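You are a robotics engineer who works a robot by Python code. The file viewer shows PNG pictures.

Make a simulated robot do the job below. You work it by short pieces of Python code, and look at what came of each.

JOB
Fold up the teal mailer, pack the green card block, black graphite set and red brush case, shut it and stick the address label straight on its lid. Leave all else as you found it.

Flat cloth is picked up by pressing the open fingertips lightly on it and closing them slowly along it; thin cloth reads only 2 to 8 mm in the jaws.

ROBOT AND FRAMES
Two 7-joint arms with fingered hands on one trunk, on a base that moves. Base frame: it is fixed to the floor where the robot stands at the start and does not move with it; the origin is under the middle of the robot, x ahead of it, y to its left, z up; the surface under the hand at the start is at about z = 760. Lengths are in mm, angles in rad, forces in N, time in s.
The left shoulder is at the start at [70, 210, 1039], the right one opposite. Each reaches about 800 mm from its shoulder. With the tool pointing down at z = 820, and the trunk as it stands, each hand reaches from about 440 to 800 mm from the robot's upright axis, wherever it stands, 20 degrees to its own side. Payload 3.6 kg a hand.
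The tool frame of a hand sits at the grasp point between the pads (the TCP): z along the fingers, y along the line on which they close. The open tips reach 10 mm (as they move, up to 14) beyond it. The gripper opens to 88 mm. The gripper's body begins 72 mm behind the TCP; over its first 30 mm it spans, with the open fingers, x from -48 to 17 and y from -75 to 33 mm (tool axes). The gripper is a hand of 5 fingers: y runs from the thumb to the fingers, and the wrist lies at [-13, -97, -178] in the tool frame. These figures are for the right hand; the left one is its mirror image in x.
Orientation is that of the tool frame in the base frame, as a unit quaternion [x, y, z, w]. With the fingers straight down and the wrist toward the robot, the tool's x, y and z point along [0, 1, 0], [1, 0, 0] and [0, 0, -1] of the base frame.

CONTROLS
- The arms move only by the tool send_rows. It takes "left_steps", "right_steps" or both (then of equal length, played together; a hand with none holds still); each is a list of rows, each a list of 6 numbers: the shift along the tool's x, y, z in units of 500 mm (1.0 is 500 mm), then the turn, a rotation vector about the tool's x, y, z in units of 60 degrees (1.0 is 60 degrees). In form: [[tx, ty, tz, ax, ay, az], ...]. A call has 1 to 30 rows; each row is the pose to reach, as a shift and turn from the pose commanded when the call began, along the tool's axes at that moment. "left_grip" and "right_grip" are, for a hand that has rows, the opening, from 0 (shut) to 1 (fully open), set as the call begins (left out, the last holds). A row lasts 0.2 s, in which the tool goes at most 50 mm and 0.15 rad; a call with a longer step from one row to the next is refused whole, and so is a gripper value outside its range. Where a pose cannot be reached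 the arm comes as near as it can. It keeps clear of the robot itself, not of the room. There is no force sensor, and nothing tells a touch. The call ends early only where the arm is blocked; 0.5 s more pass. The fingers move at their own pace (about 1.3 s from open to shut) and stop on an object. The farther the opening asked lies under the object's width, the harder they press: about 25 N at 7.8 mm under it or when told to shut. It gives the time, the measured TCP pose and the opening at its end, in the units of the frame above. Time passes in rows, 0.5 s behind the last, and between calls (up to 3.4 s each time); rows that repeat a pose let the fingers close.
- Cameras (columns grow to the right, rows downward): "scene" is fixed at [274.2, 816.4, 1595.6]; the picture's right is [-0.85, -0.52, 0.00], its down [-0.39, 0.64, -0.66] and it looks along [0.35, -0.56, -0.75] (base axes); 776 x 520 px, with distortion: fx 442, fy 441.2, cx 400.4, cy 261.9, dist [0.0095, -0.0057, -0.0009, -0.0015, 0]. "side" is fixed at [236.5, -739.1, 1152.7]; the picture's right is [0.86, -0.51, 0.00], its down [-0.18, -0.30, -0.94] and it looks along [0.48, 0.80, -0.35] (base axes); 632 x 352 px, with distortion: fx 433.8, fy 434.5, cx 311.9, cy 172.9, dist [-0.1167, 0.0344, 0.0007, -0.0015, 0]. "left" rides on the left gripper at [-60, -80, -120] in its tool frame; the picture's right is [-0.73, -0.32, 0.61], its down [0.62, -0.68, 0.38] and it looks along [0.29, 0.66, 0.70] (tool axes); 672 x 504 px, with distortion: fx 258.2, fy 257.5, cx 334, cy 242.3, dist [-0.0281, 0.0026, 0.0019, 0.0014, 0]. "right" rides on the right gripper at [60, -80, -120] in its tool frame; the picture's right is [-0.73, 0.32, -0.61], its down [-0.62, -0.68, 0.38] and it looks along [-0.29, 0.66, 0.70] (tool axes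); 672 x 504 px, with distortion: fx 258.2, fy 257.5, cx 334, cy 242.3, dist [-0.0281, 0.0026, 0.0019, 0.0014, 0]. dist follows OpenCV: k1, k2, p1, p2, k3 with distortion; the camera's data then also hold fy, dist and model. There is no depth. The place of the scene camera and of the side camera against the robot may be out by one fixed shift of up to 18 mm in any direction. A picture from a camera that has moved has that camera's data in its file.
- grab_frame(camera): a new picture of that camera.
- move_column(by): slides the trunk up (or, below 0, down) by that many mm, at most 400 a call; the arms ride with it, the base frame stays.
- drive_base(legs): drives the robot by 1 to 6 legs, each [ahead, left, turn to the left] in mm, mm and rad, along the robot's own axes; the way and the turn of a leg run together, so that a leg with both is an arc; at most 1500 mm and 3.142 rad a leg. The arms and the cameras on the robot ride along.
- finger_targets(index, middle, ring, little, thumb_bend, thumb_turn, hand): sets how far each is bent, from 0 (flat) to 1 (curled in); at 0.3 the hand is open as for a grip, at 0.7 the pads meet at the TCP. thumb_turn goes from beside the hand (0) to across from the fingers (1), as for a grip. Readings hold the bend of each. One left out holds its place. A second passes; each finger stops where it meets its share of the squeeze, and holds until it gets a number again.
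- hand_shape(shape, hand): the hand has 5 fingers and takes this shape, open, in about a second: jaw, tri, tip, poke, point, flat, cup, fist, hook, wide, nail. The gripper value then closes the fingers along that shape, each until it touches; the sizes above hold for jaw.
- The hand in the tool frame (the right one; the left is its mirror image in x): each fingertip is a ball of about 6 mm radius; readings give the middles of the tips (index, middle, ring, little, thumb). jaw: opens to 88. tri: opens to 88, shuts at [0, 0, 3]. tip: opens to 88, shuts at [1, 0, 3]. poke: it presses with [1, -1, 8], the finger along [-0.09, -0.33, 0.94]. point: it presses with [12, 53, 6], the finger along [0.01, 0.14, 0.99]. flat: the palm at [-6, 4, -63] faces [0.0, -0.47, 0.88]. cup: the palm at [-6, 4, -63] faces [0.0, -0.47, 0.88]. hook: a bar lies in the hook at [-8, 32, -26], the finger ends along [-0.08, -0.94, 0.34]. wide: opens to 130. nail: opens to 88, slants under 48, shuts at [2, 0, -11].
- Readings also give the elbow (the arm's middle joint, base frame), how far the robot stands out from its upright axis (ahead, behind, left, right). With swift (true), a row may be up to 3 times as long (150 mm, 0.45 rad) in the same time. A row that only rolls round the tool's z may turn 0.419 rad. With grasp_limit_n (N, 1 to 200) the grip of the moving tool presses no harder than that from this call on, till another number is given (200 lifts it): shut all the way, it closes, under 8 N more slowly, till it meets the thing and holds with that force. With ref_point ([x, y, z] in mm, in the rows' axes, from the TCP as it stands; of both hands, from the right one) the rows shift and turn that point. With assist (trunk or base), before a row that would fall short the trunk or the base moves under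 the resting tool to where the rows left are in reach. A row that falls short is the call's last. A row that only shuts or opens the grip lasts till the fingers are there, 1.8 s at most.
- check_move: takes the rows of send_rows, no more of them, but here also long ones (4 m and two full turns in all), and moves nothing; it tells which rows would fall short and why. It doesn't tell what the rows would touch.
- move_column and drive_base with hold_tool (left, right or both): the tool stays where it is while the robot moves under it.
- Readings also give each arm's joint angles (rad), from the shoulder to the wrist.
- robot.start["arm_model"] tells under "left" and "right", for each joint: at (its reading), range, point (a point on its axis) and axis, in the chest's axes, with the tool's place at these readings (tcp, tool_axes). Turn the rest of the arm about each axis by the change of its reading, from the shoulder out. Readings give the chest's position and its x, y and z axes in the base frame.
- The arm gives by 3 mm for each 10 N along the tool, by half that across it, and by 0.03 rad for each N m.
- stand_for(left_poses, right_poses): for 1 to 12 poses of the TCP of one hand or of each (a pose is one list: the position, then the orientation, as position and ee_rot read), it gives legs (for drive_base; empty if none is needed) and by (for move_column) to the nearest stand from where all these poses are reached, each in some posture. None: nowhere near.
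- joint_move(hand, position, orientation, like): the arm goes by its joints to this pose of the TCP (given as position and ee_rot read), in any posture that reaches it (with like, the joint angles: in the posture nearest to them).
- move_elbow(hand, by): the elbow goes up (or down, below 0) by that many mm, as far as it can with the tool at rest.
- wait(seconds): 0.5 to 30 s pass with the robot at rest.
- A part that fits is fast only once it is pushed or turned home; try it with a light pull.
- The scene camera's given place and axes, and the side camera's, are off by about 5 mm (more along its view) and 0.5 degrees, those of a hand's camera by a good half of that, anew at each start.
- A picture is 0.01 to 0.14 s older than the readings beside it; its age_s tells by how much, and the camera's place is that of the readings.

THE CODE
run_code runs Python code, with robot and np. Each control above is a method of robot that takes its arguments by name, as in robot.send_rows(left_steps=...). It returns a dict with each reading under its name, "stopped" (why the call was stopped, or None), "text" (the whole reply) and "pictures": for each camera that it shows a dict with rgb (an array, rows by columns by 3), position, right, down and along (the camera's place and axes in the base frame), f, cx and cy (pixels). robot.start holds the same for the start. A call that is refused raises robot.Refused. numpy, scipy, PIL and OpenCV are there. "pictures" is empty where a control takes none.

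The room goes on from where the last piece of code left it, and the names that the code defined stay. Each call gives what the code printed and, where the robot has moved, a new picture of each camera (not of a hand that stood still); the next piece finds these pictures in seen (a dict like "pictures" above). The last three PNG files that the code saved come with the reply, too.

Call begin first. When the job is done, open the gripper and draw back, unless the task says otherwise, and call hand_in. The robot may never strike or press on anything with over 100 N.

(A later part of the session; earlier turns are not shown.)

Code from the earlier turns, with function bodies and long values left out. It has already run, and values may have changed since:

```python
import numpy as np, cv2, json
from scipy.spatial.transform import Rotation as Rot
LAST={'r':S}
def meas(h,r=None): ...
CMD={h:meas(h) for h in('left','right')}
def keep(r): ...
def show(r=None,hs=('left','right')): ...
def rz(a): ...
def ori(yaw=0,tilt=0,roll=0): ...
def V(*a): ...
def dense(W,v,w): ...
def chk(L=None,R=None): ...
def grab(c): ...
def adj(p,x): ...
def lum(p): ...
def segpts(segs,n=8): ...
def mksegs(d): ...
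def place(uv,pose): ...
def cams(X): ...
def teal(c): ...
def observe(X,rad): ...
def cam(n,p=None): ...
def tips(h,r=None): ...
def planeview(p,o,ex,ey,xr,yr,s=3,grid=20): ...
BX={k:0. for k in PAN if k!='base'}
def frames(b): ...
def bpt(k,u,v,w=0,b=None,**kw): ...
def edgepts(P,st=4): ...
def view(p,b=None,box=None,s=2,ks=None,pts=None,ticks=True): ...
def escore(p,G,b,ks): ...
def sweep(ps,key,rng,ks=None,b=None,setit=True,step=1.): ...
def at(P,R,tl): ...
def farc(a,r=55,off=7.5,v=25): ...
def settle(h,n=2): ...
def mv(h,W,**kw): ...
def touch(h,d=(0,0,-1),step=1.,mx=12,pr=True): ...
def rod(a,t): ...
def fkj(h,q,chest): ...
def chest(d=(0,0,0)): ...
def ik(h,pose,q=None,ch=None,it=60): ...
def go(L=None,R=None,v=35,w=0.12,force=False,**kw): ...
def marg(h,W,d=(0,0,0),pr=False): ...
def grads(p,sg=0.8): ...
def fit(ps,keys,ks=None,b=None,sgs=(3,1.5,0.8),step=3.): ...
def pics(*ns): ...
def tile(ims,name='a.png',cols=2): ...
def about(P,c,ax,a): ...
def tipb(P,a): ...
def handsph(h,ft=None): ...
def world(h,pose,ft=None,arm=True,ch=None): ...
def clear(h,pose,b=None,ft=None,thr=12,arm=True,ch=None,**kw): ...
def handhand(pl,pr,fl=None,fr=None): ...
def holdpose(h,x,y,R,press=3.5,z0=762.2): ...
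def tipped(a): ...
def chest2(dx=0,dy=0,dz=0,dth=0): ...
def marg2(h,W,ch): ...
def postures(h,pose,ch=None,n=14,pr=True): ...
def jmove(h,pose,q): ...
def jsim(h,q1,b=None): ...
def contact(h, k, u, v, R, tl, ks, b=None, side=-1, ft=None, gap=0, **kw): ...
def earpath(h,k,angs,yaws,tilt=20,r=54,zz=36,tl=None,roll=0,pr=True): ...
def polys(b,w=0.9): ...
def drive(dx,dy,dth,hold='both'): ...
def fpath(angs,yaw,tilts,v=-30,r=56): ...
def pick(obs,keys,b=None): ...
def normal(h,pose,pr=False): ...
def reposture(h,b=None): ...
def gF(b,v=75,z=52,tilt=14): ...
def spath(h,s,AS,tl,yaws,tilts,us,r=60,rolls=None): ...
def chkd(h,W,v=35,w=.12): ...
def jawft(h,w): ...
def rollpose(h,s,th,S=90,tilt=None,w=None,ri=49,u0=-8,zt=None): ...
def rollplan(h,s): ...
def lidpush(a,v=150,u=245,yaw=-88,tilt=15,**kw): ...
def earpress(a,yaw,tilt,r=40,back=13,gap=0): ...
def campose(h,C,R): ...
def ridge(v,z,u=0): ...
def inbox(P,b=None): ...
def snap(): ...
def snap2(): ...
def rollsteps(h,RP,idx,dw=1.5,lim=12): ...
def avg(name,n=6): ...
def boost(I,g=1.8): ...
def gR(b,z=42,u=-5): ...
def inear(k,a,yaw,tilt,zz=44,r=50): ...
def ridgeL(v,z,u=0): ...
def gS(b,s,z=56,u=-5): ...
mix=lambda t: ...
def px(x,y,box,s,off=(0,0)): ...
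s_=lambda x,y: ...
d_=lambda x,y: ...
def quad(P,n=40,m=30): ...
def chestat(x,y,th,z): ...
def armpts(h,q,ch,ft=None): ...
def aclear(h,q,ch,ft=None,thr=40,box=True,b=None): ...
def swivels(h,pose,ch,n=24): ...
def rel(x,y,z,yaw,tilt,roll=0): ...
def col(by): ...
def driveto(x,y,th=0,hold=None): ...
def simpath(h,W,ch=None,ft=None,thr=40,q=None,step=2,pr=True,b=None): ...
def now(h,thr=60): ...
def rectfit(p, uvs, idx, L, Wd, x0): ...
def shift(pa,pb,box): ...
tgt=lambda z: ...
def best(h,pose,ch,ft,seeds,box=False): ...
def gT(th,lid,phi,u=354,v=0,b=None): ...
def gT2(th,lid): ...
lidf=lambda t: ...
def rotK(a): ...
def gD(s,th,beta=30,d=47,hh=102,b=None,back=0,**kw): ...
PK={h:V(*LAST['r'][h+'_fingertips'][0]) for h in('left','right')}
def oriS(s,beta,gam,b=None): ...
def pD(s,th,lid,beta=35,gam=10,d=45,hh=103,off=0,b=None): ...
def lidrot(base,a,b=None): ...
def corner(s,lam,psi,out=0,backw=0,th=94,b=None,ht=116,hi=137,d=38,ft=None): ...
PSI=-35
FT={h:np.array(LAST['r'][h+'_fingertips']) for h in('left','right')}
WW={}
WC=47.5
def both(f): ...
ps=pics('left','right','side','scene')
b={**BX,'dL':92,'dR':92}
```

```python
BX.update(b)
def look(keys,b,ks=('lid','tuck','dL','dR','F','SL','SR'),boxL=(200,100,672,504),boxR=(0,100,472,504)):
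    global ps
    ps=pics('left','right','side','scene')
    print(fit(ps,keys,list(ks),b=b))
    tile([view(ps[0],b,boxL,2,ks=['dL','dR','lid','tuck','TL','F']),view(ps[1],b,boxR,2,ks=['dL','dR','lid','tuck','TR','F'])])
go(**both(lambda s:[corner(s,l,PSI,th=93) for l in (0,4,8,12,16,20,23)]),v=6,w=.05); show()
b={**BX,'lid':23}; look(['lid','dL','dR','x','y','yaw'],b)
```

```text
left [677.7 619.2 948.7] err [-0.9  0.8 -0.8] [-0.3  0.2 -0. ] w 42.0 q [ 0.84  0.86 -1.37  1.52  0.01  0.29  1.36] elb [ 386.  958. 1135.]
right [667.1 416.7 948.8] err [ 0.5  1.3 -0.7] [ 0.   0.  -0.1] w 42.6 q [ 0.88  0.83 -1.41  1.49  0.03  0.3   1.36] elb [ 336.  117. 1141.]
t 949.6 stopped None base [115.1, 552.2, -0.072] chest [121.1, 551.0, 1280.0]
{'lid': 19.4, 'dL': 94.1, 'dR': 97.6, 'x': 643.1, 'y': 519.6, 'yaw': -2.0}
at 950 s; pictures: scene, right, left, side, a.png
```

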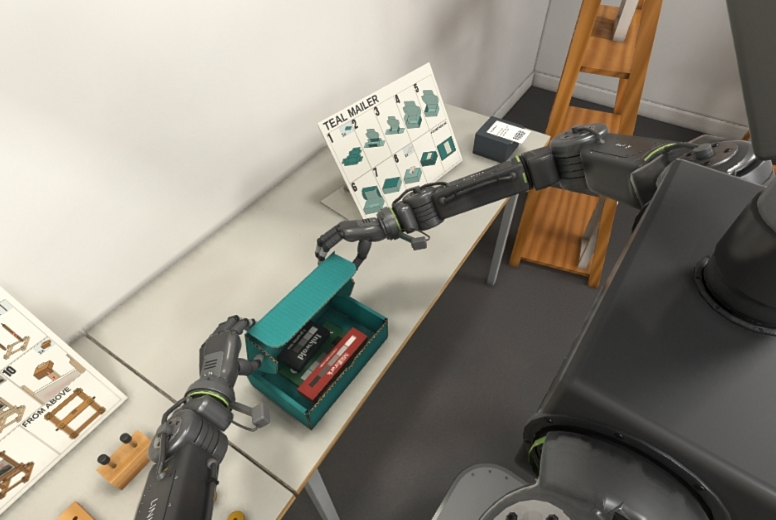

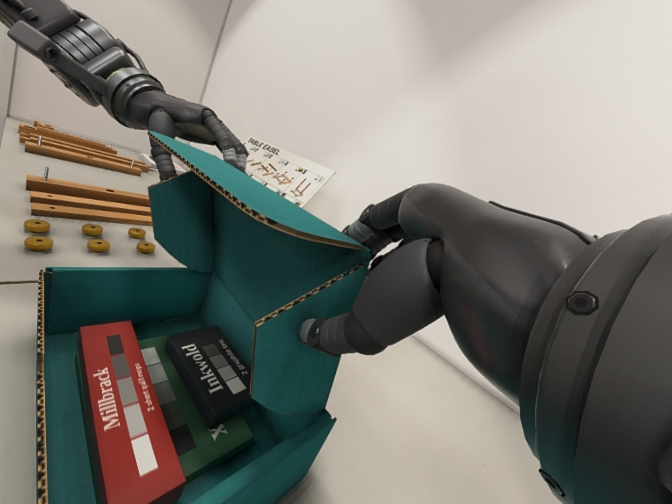

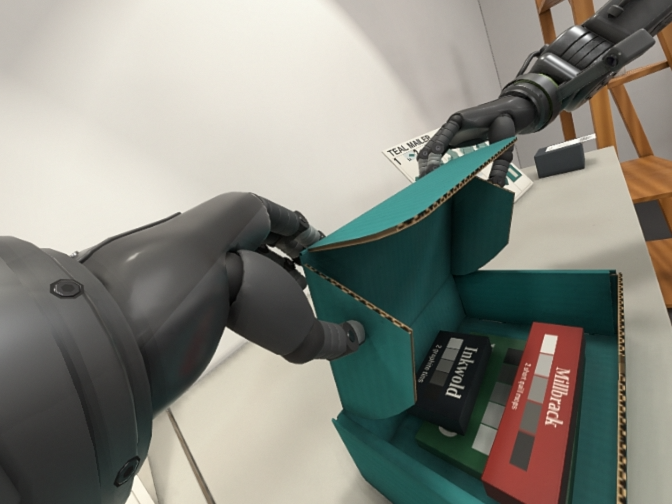

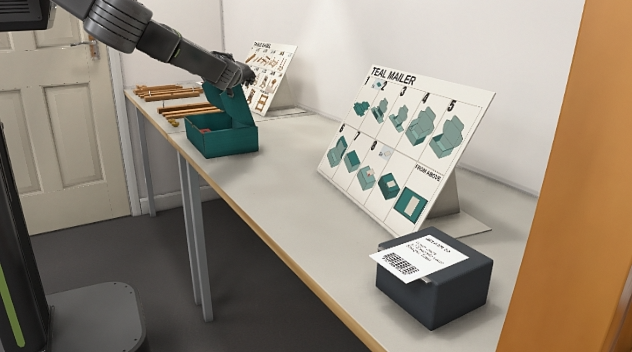

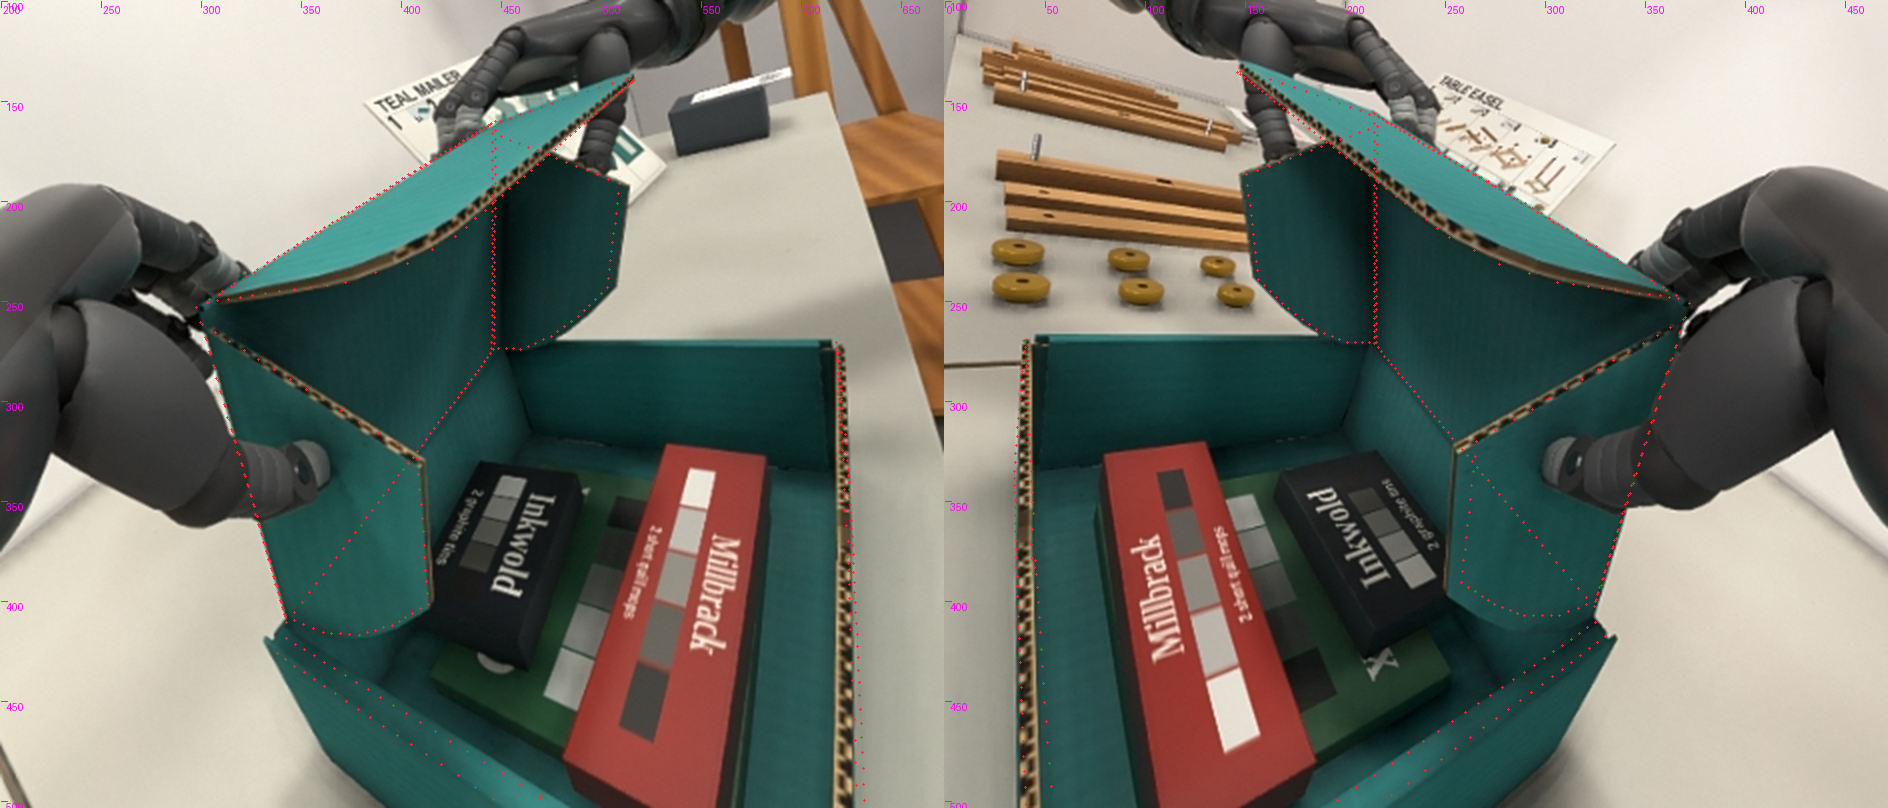

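```python
BX.update(b)
def swing(angles,b=None,rad=0,hs=('left','right'),**kw):
    b=b or BX; H=bpt('B',152.5,0,0,b=b); ax=rz(b['yaw']).apply([0,-1,0]); out={}
    for h in hs:
        P,R=CMD[h]; W=[]
        for a in angles:
            Q=Rot.from_rotvec(ax*np.radians(a)); u=frames({**b,'lid':b['lid']+a})['lid'][0][:,0]
            W.append((H+Q.apply(P-H)-u*rad*a/angles[-1],Q*R))
        out['L' if h=='left' else 'R']=W
    return out
go(**swing([4,8,12],rad=3),v=6,w=.05); show()
b={**BX,'lid':BX['lid']+11}; look(['lid','dL','dR','x','y','yaw'],b)
```

```text
left [655.1 618.6 933.3] err [-2.4 -0.6 -0.7] [ 0.1  0.2 -0.1] w 40.7 q [ 0.55  0.83 -1.08  1.56 -0.    0.33  1.04] elb [ 345.  955. 1095.]
right [647.3 414.9 932.5] err [ 1.7 -1.2 -0.5] [-0.1  0.   0.1] w 42.7 q [ 0.6   0.81 -1.13  1.51  0.02  0.36  1.03] elb [ 299.  122. 1097.]
t 951.4 stopped None base [115.1, 552.2, -0.072] chest [120.4, 551.2, 1280.6]
{'lid': 31.9, 'dL': 92.8, 'dR': 102.3, 'x': 643.7, 'y': 519.5, 'yaw': -2.5}
at 951 s; pictures: scene, right, left, side, a.png
```

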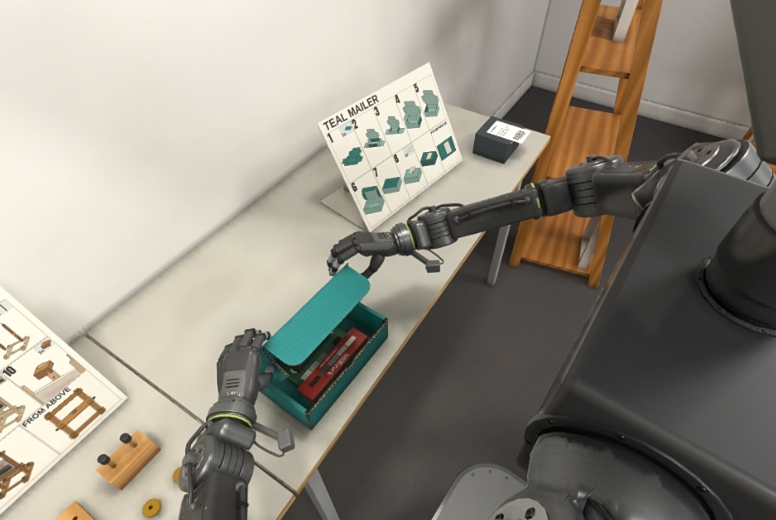

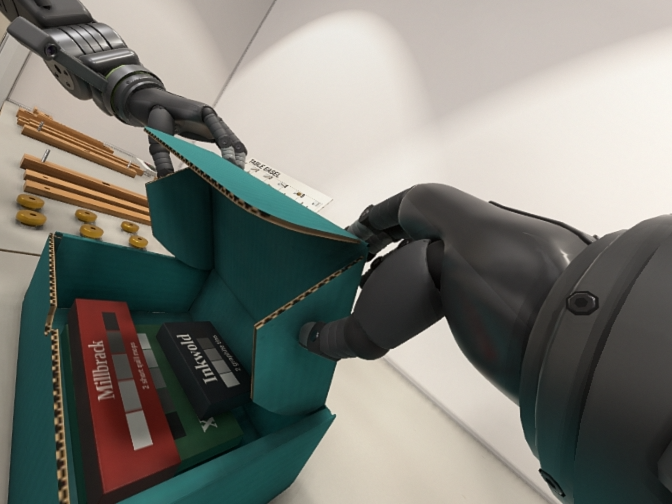

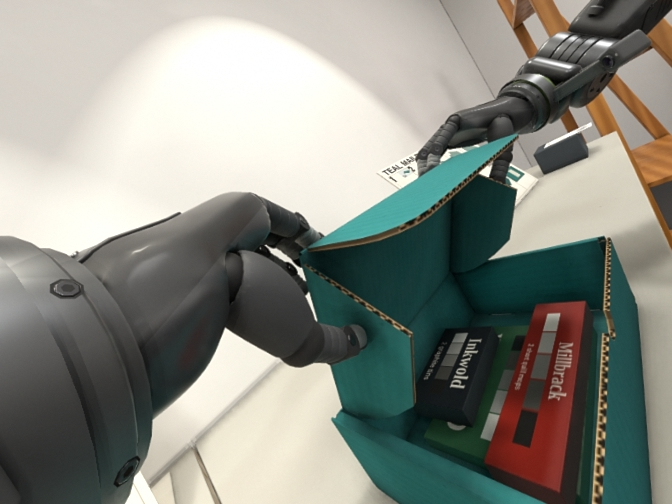

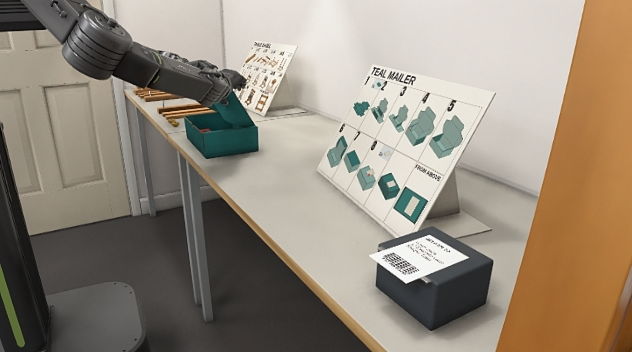

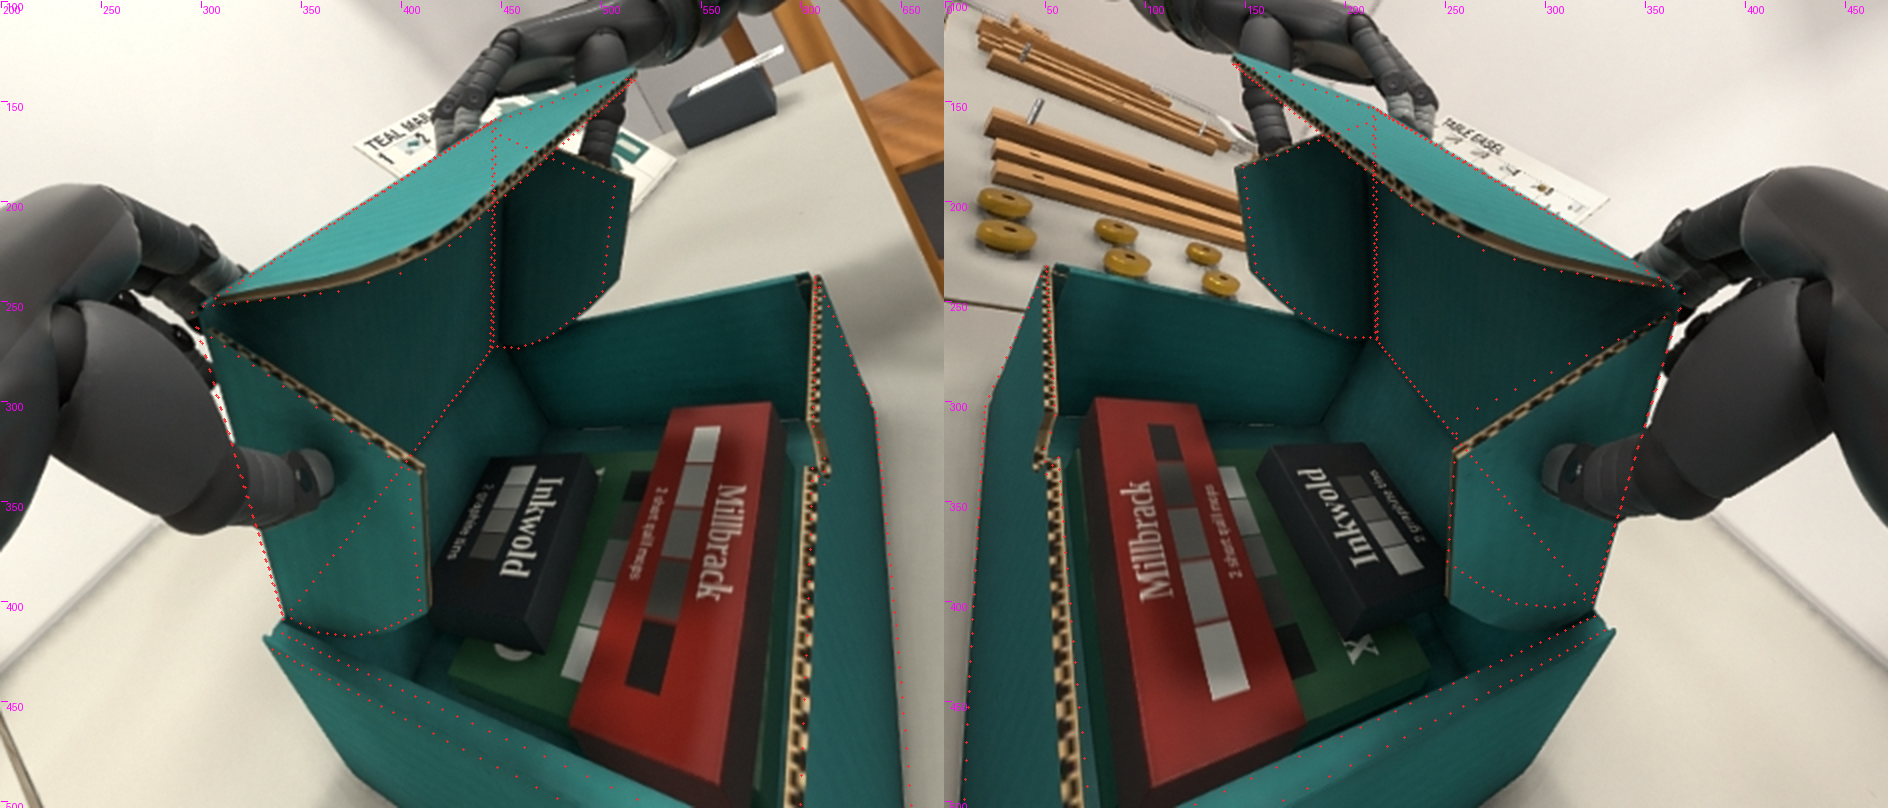

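```python
b.update(dR=92,dL=93); BX.update(b)
go(**swing([4,8,12,16,20,24],rad=4),v=6,w=.05); show()
b={**BX,'lid':BX['lid']+24}; look(['lid','tuck','x','y','yaw'],b,boxL=(200,50,672,504),boxR=(0,50,472,504))
for h in('left','right'):
    Rk,tk=frames(b)['lid']; P,R=meas(h)[:2]; print(h,((P+R.apply(LAST['r'][h+'_fingertips'])-tk)@Rk).round(1).tolist())
```

```text
left [623.7 619.9 892.9] err [-3.2 -0.6 -0.8] [0.2 0.4 0. ] w 41.0 q [ 0.22  0.64 -0.77  1.38 -0.07  0.67  0.51] elb [ 292.  916. 1033.]
right [616.3 417.9 891.4] err [ 0.6  0.5 -0.1] [-0.1  0.2  0.1] w 42.6 q [ 0.28  0.63 -0.83  1.32 -0.03  0.73  0.51] elb [ 251.  167. 1036.]
t 954.3 stopped None base [115.1, 552.2, -0.072] chest [119.5, 551.5, 1280.7]
{'lid': 55.8, 'tuck': 69.2, 'x': 642.6, 'y': 518.4, 'yaw': -2.7}
left [[281.7, 82.2, -2.0], [273.8, 91.1, -9.6], [266.4, 103.3, -13.9], [267.8, 117.1, -23.5], [260.6, 112.4, 38.9]]
right [[279.0, -84.4, -1.7], [271.8, -93.0, -8.9], [263.1, -104.7, -13.4], [265.9, -119.3, -23.5], [255.9, -114.5, 39.0]]
at 954 s; pictures: scene, right, left, side, a.png
```

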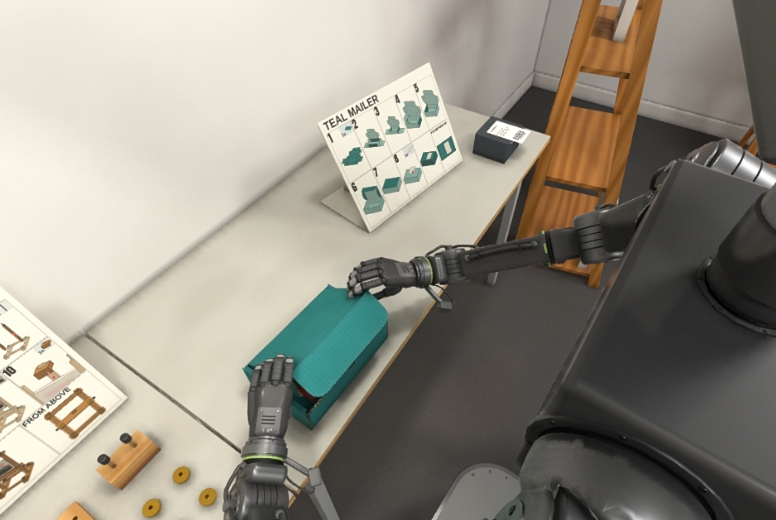

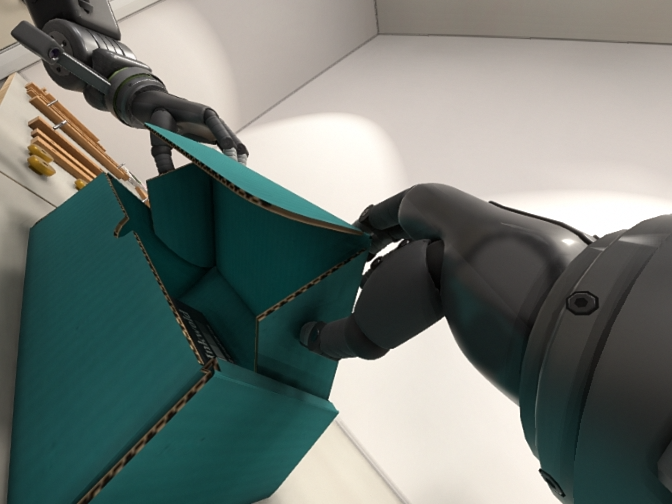

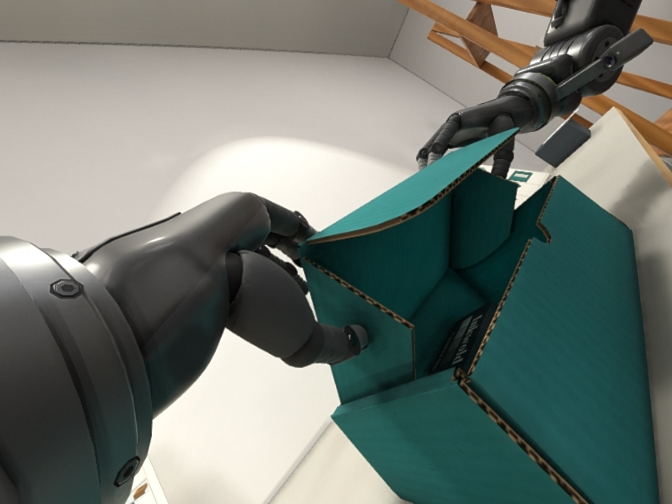

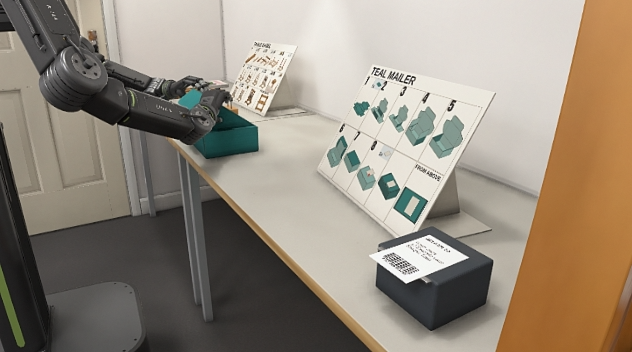

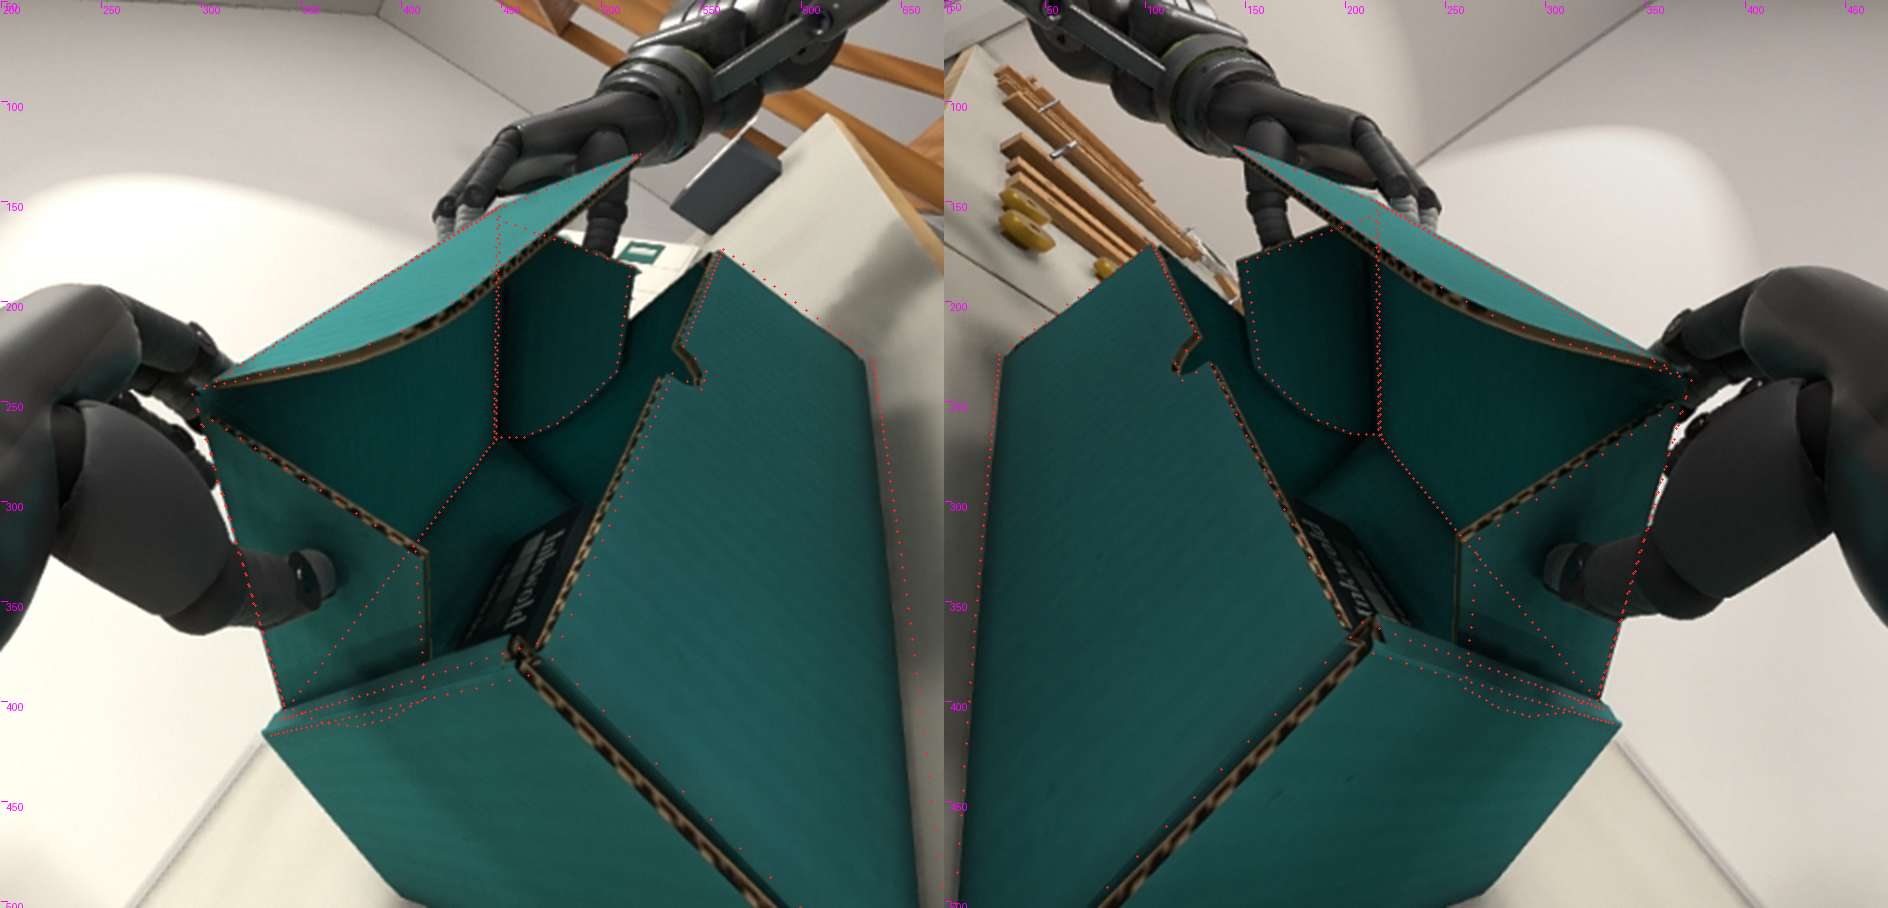

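```python
b.update(dL=89,dR=90); BX.update(b)
Rl_,_=frames(BX)['lid']; P,R=CMD['left']
W=[(P+Rl_@V(0,12,-14),R),(P+Rl_@V(0,45,-50),R),(V(640,660,1000),ori(-35,35))]
simpath('left',W,thr=8,step=1); go(L=W,v=12,w=.08)
go(L=[CMD['left']]*3,lg=1); keep(robot.hand_shape(shape='poke',hand='left')); go(L=[CMD['left']]*2)
PK['left']=V(*LAST['r']['left_fingertips'][0]); print(PK)
RLp=ori(-35,25)
def onlid(h,lam,hh,v,w,R,b=None): return at(bpt('lid',152.5+hh,v,w,b=b,lid=lam),R,PK[h])
W=[onlid('left',BX['lid'],85,45,-45,RLp),onlid('left',BX['lid'],85,45,-10,RLp)]
simpath('left',W,thr=20,step=1); print(handhand(W[-1],CMD['right']),chkd('left',W))
go(L=W,v=14,w=.08); show()
b=dict(BX); look(['lid','tuck','x','y','yaw'],b,boxL=(200,50,672,504),boxR=(0,50,472,504))
```

```text
min margin 0.44 {} end q [ 0.34  0.97 -0.77  2.08  0.17 -0.43  0.79] elb [ 302.  991. 1108.]
{'left': array([-1.7,  0.6,  3.1]), 'right': array([2.4, 1.8, 3.2])}
min margin 0.51 {'box': ('thumb', -9, [664.0, 565.0, 897.0])} end q [ 0.51  0.59 -1.02  1.71  0.11 -0.55  0.72] elb [ 356.  896. 1054.]
(118, 'index', 'index') every row is in reach
left [662.3 562.  896.9] err [-1.4 -2.9 -0. ] [ 0.1  0.1 -0.1] w 0.0 q [ 0.48  0.58 -0.98  1.73  0.13 -0.56  0.68] elb [ 351.  896. 1052.]
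right [614.9 418.  890.7] err [-0.8  0.6 -0.8] [-0.   0.3  0.1] w 42.7 q [ 0.28  0.63 -0.83  1.32 -0.03  0.73  0.5 ] elb [ 251.  167. 1036.]
t 964.5 stopped None base [115.1, 552.2, -0.072] chest [121.3, 550.1, 1281.6]
{'lid': 57.4, 'tuck': 67.2, 'x': 642.7, 'y': 519.1, 'yaw': -2.7}
at 964 s; pictures: scene, left, side, a.png
```

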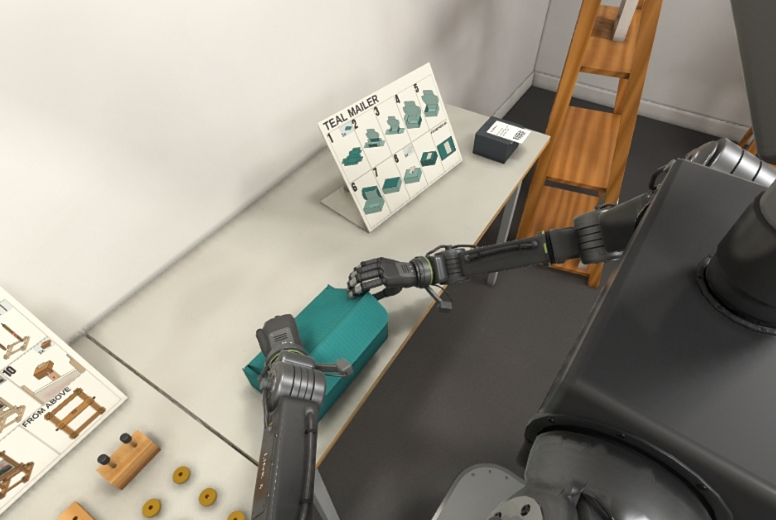

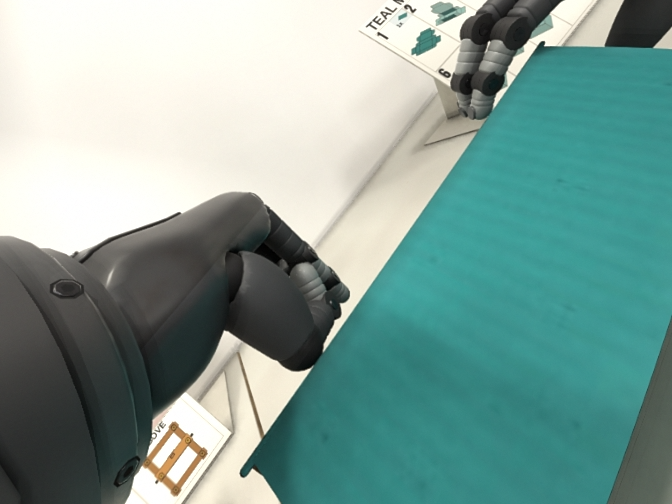

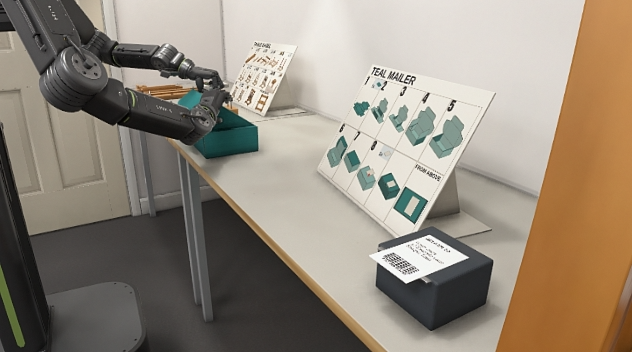

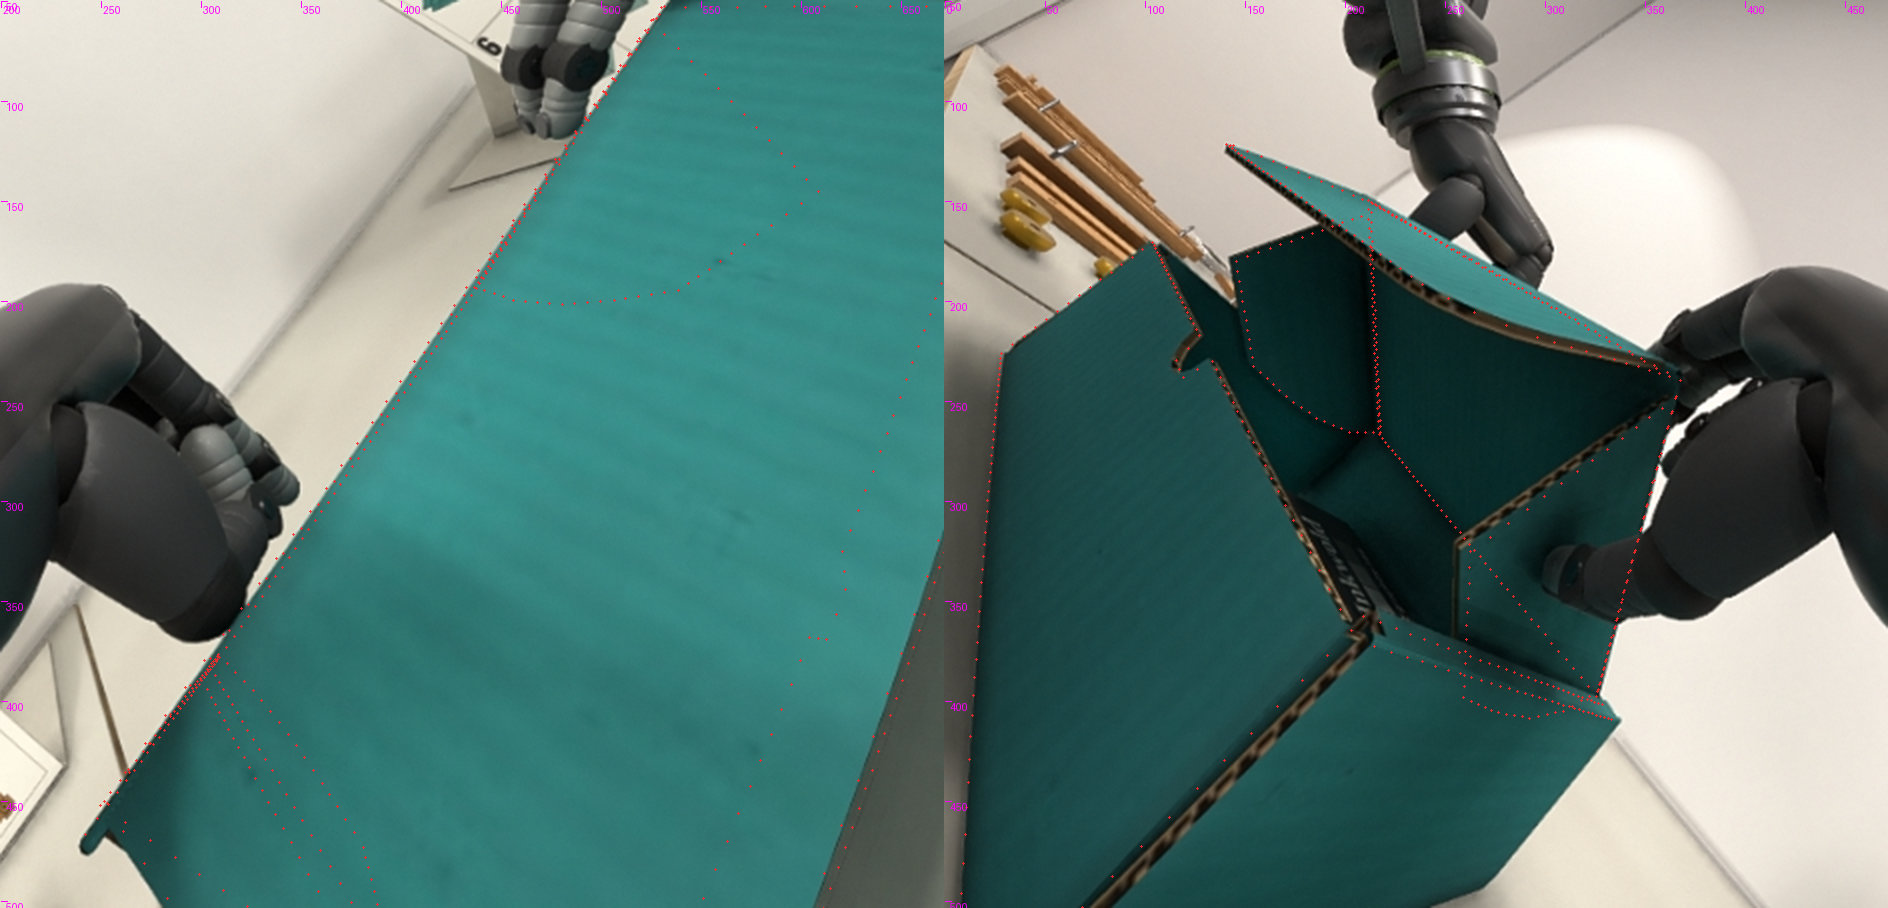

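```python
BX.update(lid=57,tuck=69)
for yaw in(-45,-65,-85):
    for tilt in (0,10,20):
        R=ori(yaw,tilt); r=[]; q=np.array(LAST['r']['left_joint angles'])
        for lam in (57,92):
            P=onlid('left',lam,90,45,-7,R); m,q,_=ik('left',P,q,it=60); r.append(round(float(m),2))
        c=clear('left',onlid('left',57,90,45,-7,R),thr=30,arm=False)
        print(yaw,tilt,r,{k:v for k,v in c.items() if not k.startswith('index')})
```

```text
-45 0 [0.63, 0.73] {'thumb:lid': 14, 'thumb:tuck': 14}
-45 10 [0.76, 0.85] {'thumb:lid': 5, 'thumb:tuck': 5}
-45 20 [0.83, 0.9] {'thumb:lid': -5, 'thumb:tuck': -3, 'middle:lid': 27}
-65 0 [0.78, 0.86] {'thumb:lid': 18, 'thumb:tuck': 19}
-65 10 [0.9, 0.94] {'thumb:lid': 10, 'thumb:tuck': 13, 'thumb:dL': 28}
-65 20 [0.44, 0.59] {'thumb:lid': 1, 'thumb:tuck': 8, 'thumb:dL': 19}
-85 0 [0.7, 0.76] {'thumb:lid': 24, 'thumb:tuck': 28}
-85 10 [0.73, 0.77] {'thumb:lid': 17, 'thumb:tuck': 25, 'thumb:dL': 26}
-85 20 [0.54, 0.72] {'thumb:lid': 10, 'thumb:dL': 16, 'thumb:tuck': 23}
at 964 s; pictures: none, as the robot has not moved
```

```python
RLp=ori(-65,3)
tipL=meas('left')[0]+meas('left')[1].apply(PK['left'])
W=[at(tipL,ori(-45,14),PK['left']),onlid('left',57,88,45,-7,RLp),onlid('left',57,88,45,-4,RLp)]
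go(L=W,v=8,w=.06); show()
Rl_,_=frames(BX)['lid']; P,R=CMD['right']
W=[(P+Rl_@V(0,-12,-14),R),(P+Rl_@V(0,-45,-50),R),(V(560,360,990),ori(25,45))]
simpath('right',W,thr=8,step=1); go(R=W,v=12,w=.08)
go(R=[CMD['right']]*3,rg=1); keep(robot.hand_shape(shape='poke',hand='right')); go(R=[CMD['right']]*2)
PK['right']=V(*LAST['r']['right_fingertips'][0]); print(PK)
b=dict(BX); look(['lid','tuck','x','y','yaw'],b,boxL=(200,50,672,504),boxR=(0,50,472,504))
```

```text
left [657.3 563.5 891.8] err [-1.1 -0.7 -1.2] [ 0.1 -0.  -0.2] w 0.0 q [ 1.06  0.59 -1.5   1.49  1.3  -0.63 -0.22] elb [ 448.  888. 1152.]
right [615.  418.1 890.8] err [-0.7  0.7 -0.7] [0.  0.3 0.1] w 48.9 q [ 0.28  0.63 -0.83  1.32 -0.03  0.73  0.5 ] elb [ 251.  167. 1036.]
t 967.6 stopped None base [115.1, 552.2, -0.072] chest [121.8, 550.1, 1282.1]
min margin 0.32 {} end q [-0.26  0.76 -0.28  2.19  0.17 -0.22  0.43] elb [ 129.  134. 1054.]
{'left': array([-1.7,  0.6,  3.1]), 'right': array([1.8, 1.3, 2.9])}
{'lid': 57.6, 'tuck': 68.7, 'x': 642.6, 'y': 520.3, 'yaw': -2.7}
at 980 s; pictures: scene, right, left, side, a.png
```

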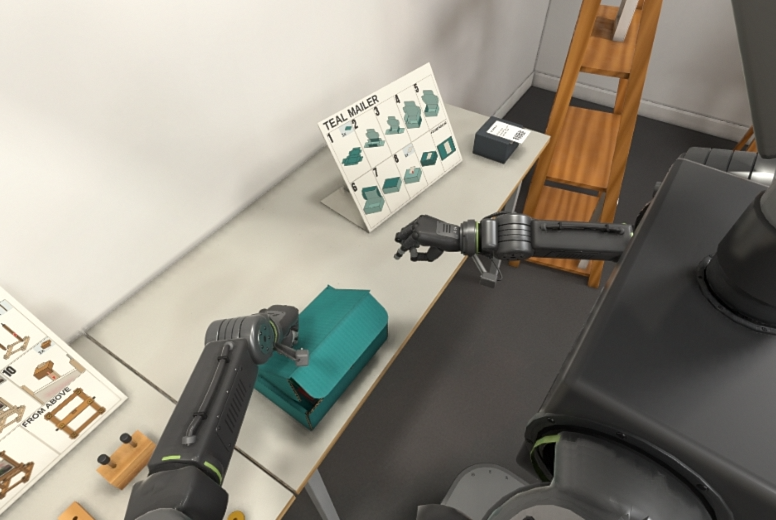

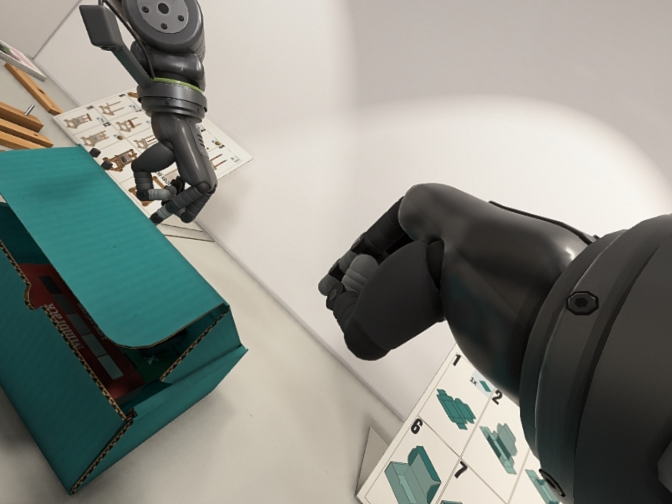

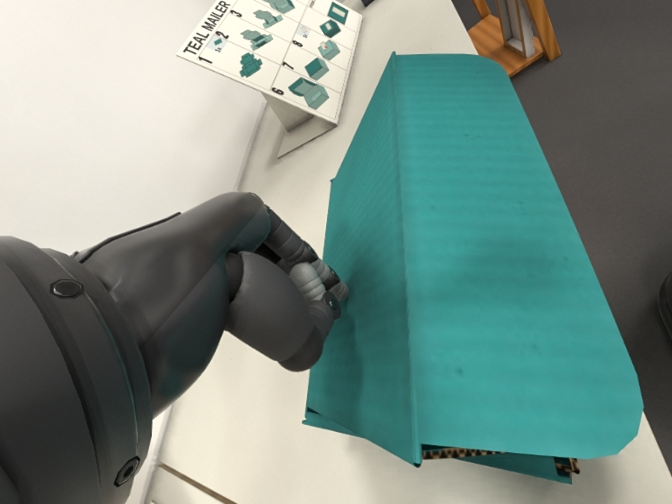

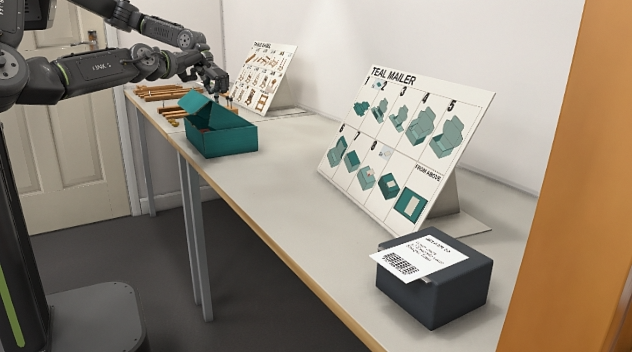

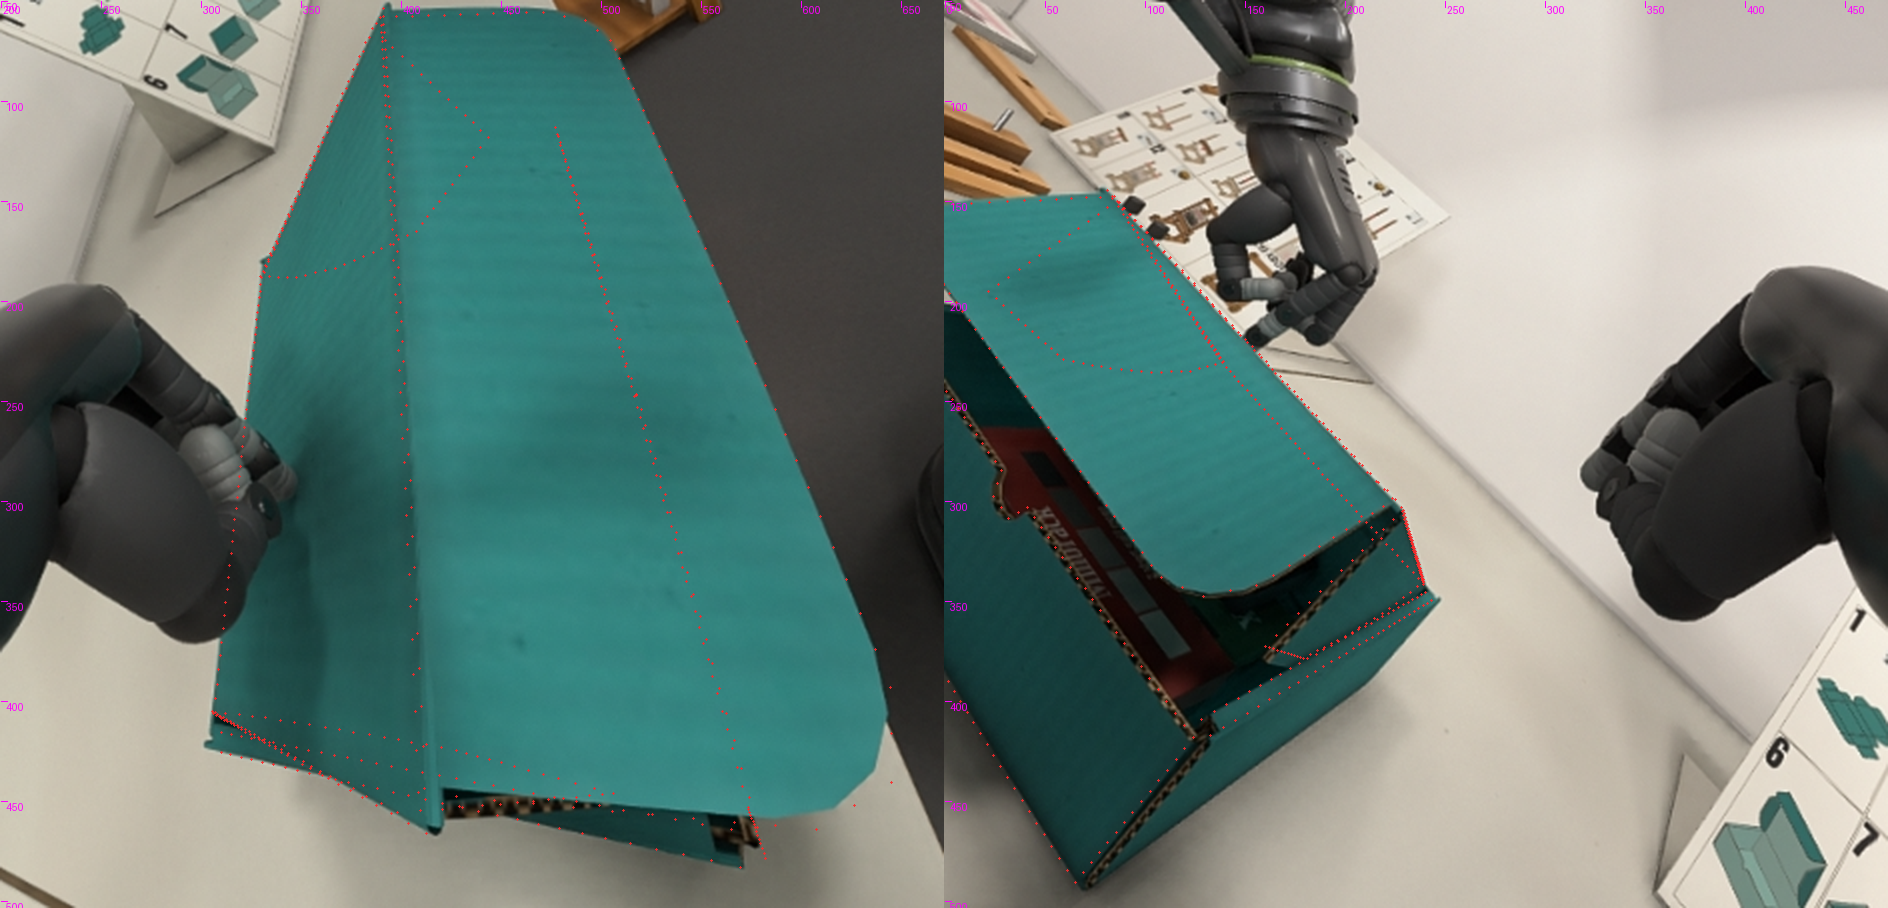

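```python
BX.update(b); BX['y']=519
def ontuck(lam,th,R,a=52,v=0,w=-4,b=None): return at(bpt('tuck',304+a,v,w,b=b,lid=lam,tuck=th),R,PK['right'])
for yaw,tilt in((20,50),(35,50),(35,65),(45,60),(20,65),(35,40)):
    R=ori(yaw,tilt); r=[]; q=np.array(LAST['r']['right_joint angles']); cs=[]
    for lam,th in((58,69),(59,104),(71,103)):
        P=ontuck(lam,th,R); m,q,_=ik('right',P,q,it=60); r.append(round(float(m),2))
        cs.append({k:v for k,v in clear('right',P,thr=18,lid=lam,tuck=th).items() if k!='index:tuck'})
    print(yaw,tilt,r,cs,handhand(CMD['left'],ontuck(58,69,R)))
for lam,th in((59,104),(64,104),(68,104),(71,103),(74,102)): print(lam,th,(frames(BX)['base'][0].T@(bpt('tuck',374,0,0,lid=lam,tuck=th)-frames(BX)['base'][1])).round(1))
```

```text
20 50 [0.44, 0.43, 0.42] [{}, {'ring:tuck': 9, 'middle:tuck': 10, 'little:tuck': 15, 'ring:lid': 16, 'middle:lid': 16}, {'ring:tuck': 3, 'middle:tuck': 3, 'index:F': 8, 'little:tuck': 8, 'middle:lid': 9, 'ring:lid': 11, 'little:lid': 12}] (91, 'thumb', 'index')
35 50 [0.71, 0.75, 0.72] [{}, {'ring:tuck': 3, 'little:tuck': 5, 'middle:tuck': 8, 'little:lid': 10, 'ring:lid': 11, 'middle:lid': 13}, {'ring:tuck': -4, 'little:tuck': -3, 'middle:tuck': 0, 'little:lid': 4, 'ring:lid': 6, 'middle:lid': 7, 'index:F': 8, 'palm:lid': 17}] (90, 'thumb', 'middle')
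35 65 [0.7, 0.69, 0.67] [{}, {'ring:tuck': 9, 'little:tuck': 10, 'middle:tuck': 14}, {'ring:tuck': 3, 'little:tuck': 4, 'index:F': 8, 'middle:tuck': 8, 'ring:lid': 14, 'little:lid': 14, 'middle:lid': 15, 'ring:F': 17}] (92, 'thumb', 'index')
45 60 [0.88, 0.84, 0.8] [{}, {'little:tuck': 1, 'ring:tuck': 2, 'little:lid': 10, 'middle:tuck': 10, 'ring:lid': 12, 'middle:lid': 16}, {'little:tuck': -5, 'ring:tuck': -4, 'middle:tuck': 3, 'little:lid': 7, 'index:F': 8, 'ring:lid': 8, 'middle:lid': 10, 'palm:tuck': 12}] (92, 'thumb', 'index')
20 65 [0.47, 0.52, 0.56] [{}, {'ring:tuck': 16}, {'index:F': 8, 'ring:tuck': 10, 'middle:tuck': 12, 'little:tuck': 16, 'middle:lid': 18}] (92, 'thumb', 'index')
35 40 [0.61, 0.75, 0.78] [{}, {'ring:tuck': -1, 'little:tuck': 1, 'little:lid': 3, 'middle:tuck': 3, 'ring:lid': 6, 'middle:lid': 8}, {'ring:tuck': -7, 'little:tuck': -7, 'middle:tuck': -5, 'little:lid': -2, 'ring:lid': 0, 'middle:lid': 3, 'index:F': 8, 'palm:lid': 12}] (83, 'thumb', 'middle')
59 104 [-68.    0.   91.6]
64 104 [-68.9  -0.   78.5]
68 104 [-68.9  -0.   67.9]
71 103 [-69.6  -0.   60.2]
74 102 [-69.9   0.   52.5]
at 980 s; pictures: none, as the robot has not moved
```

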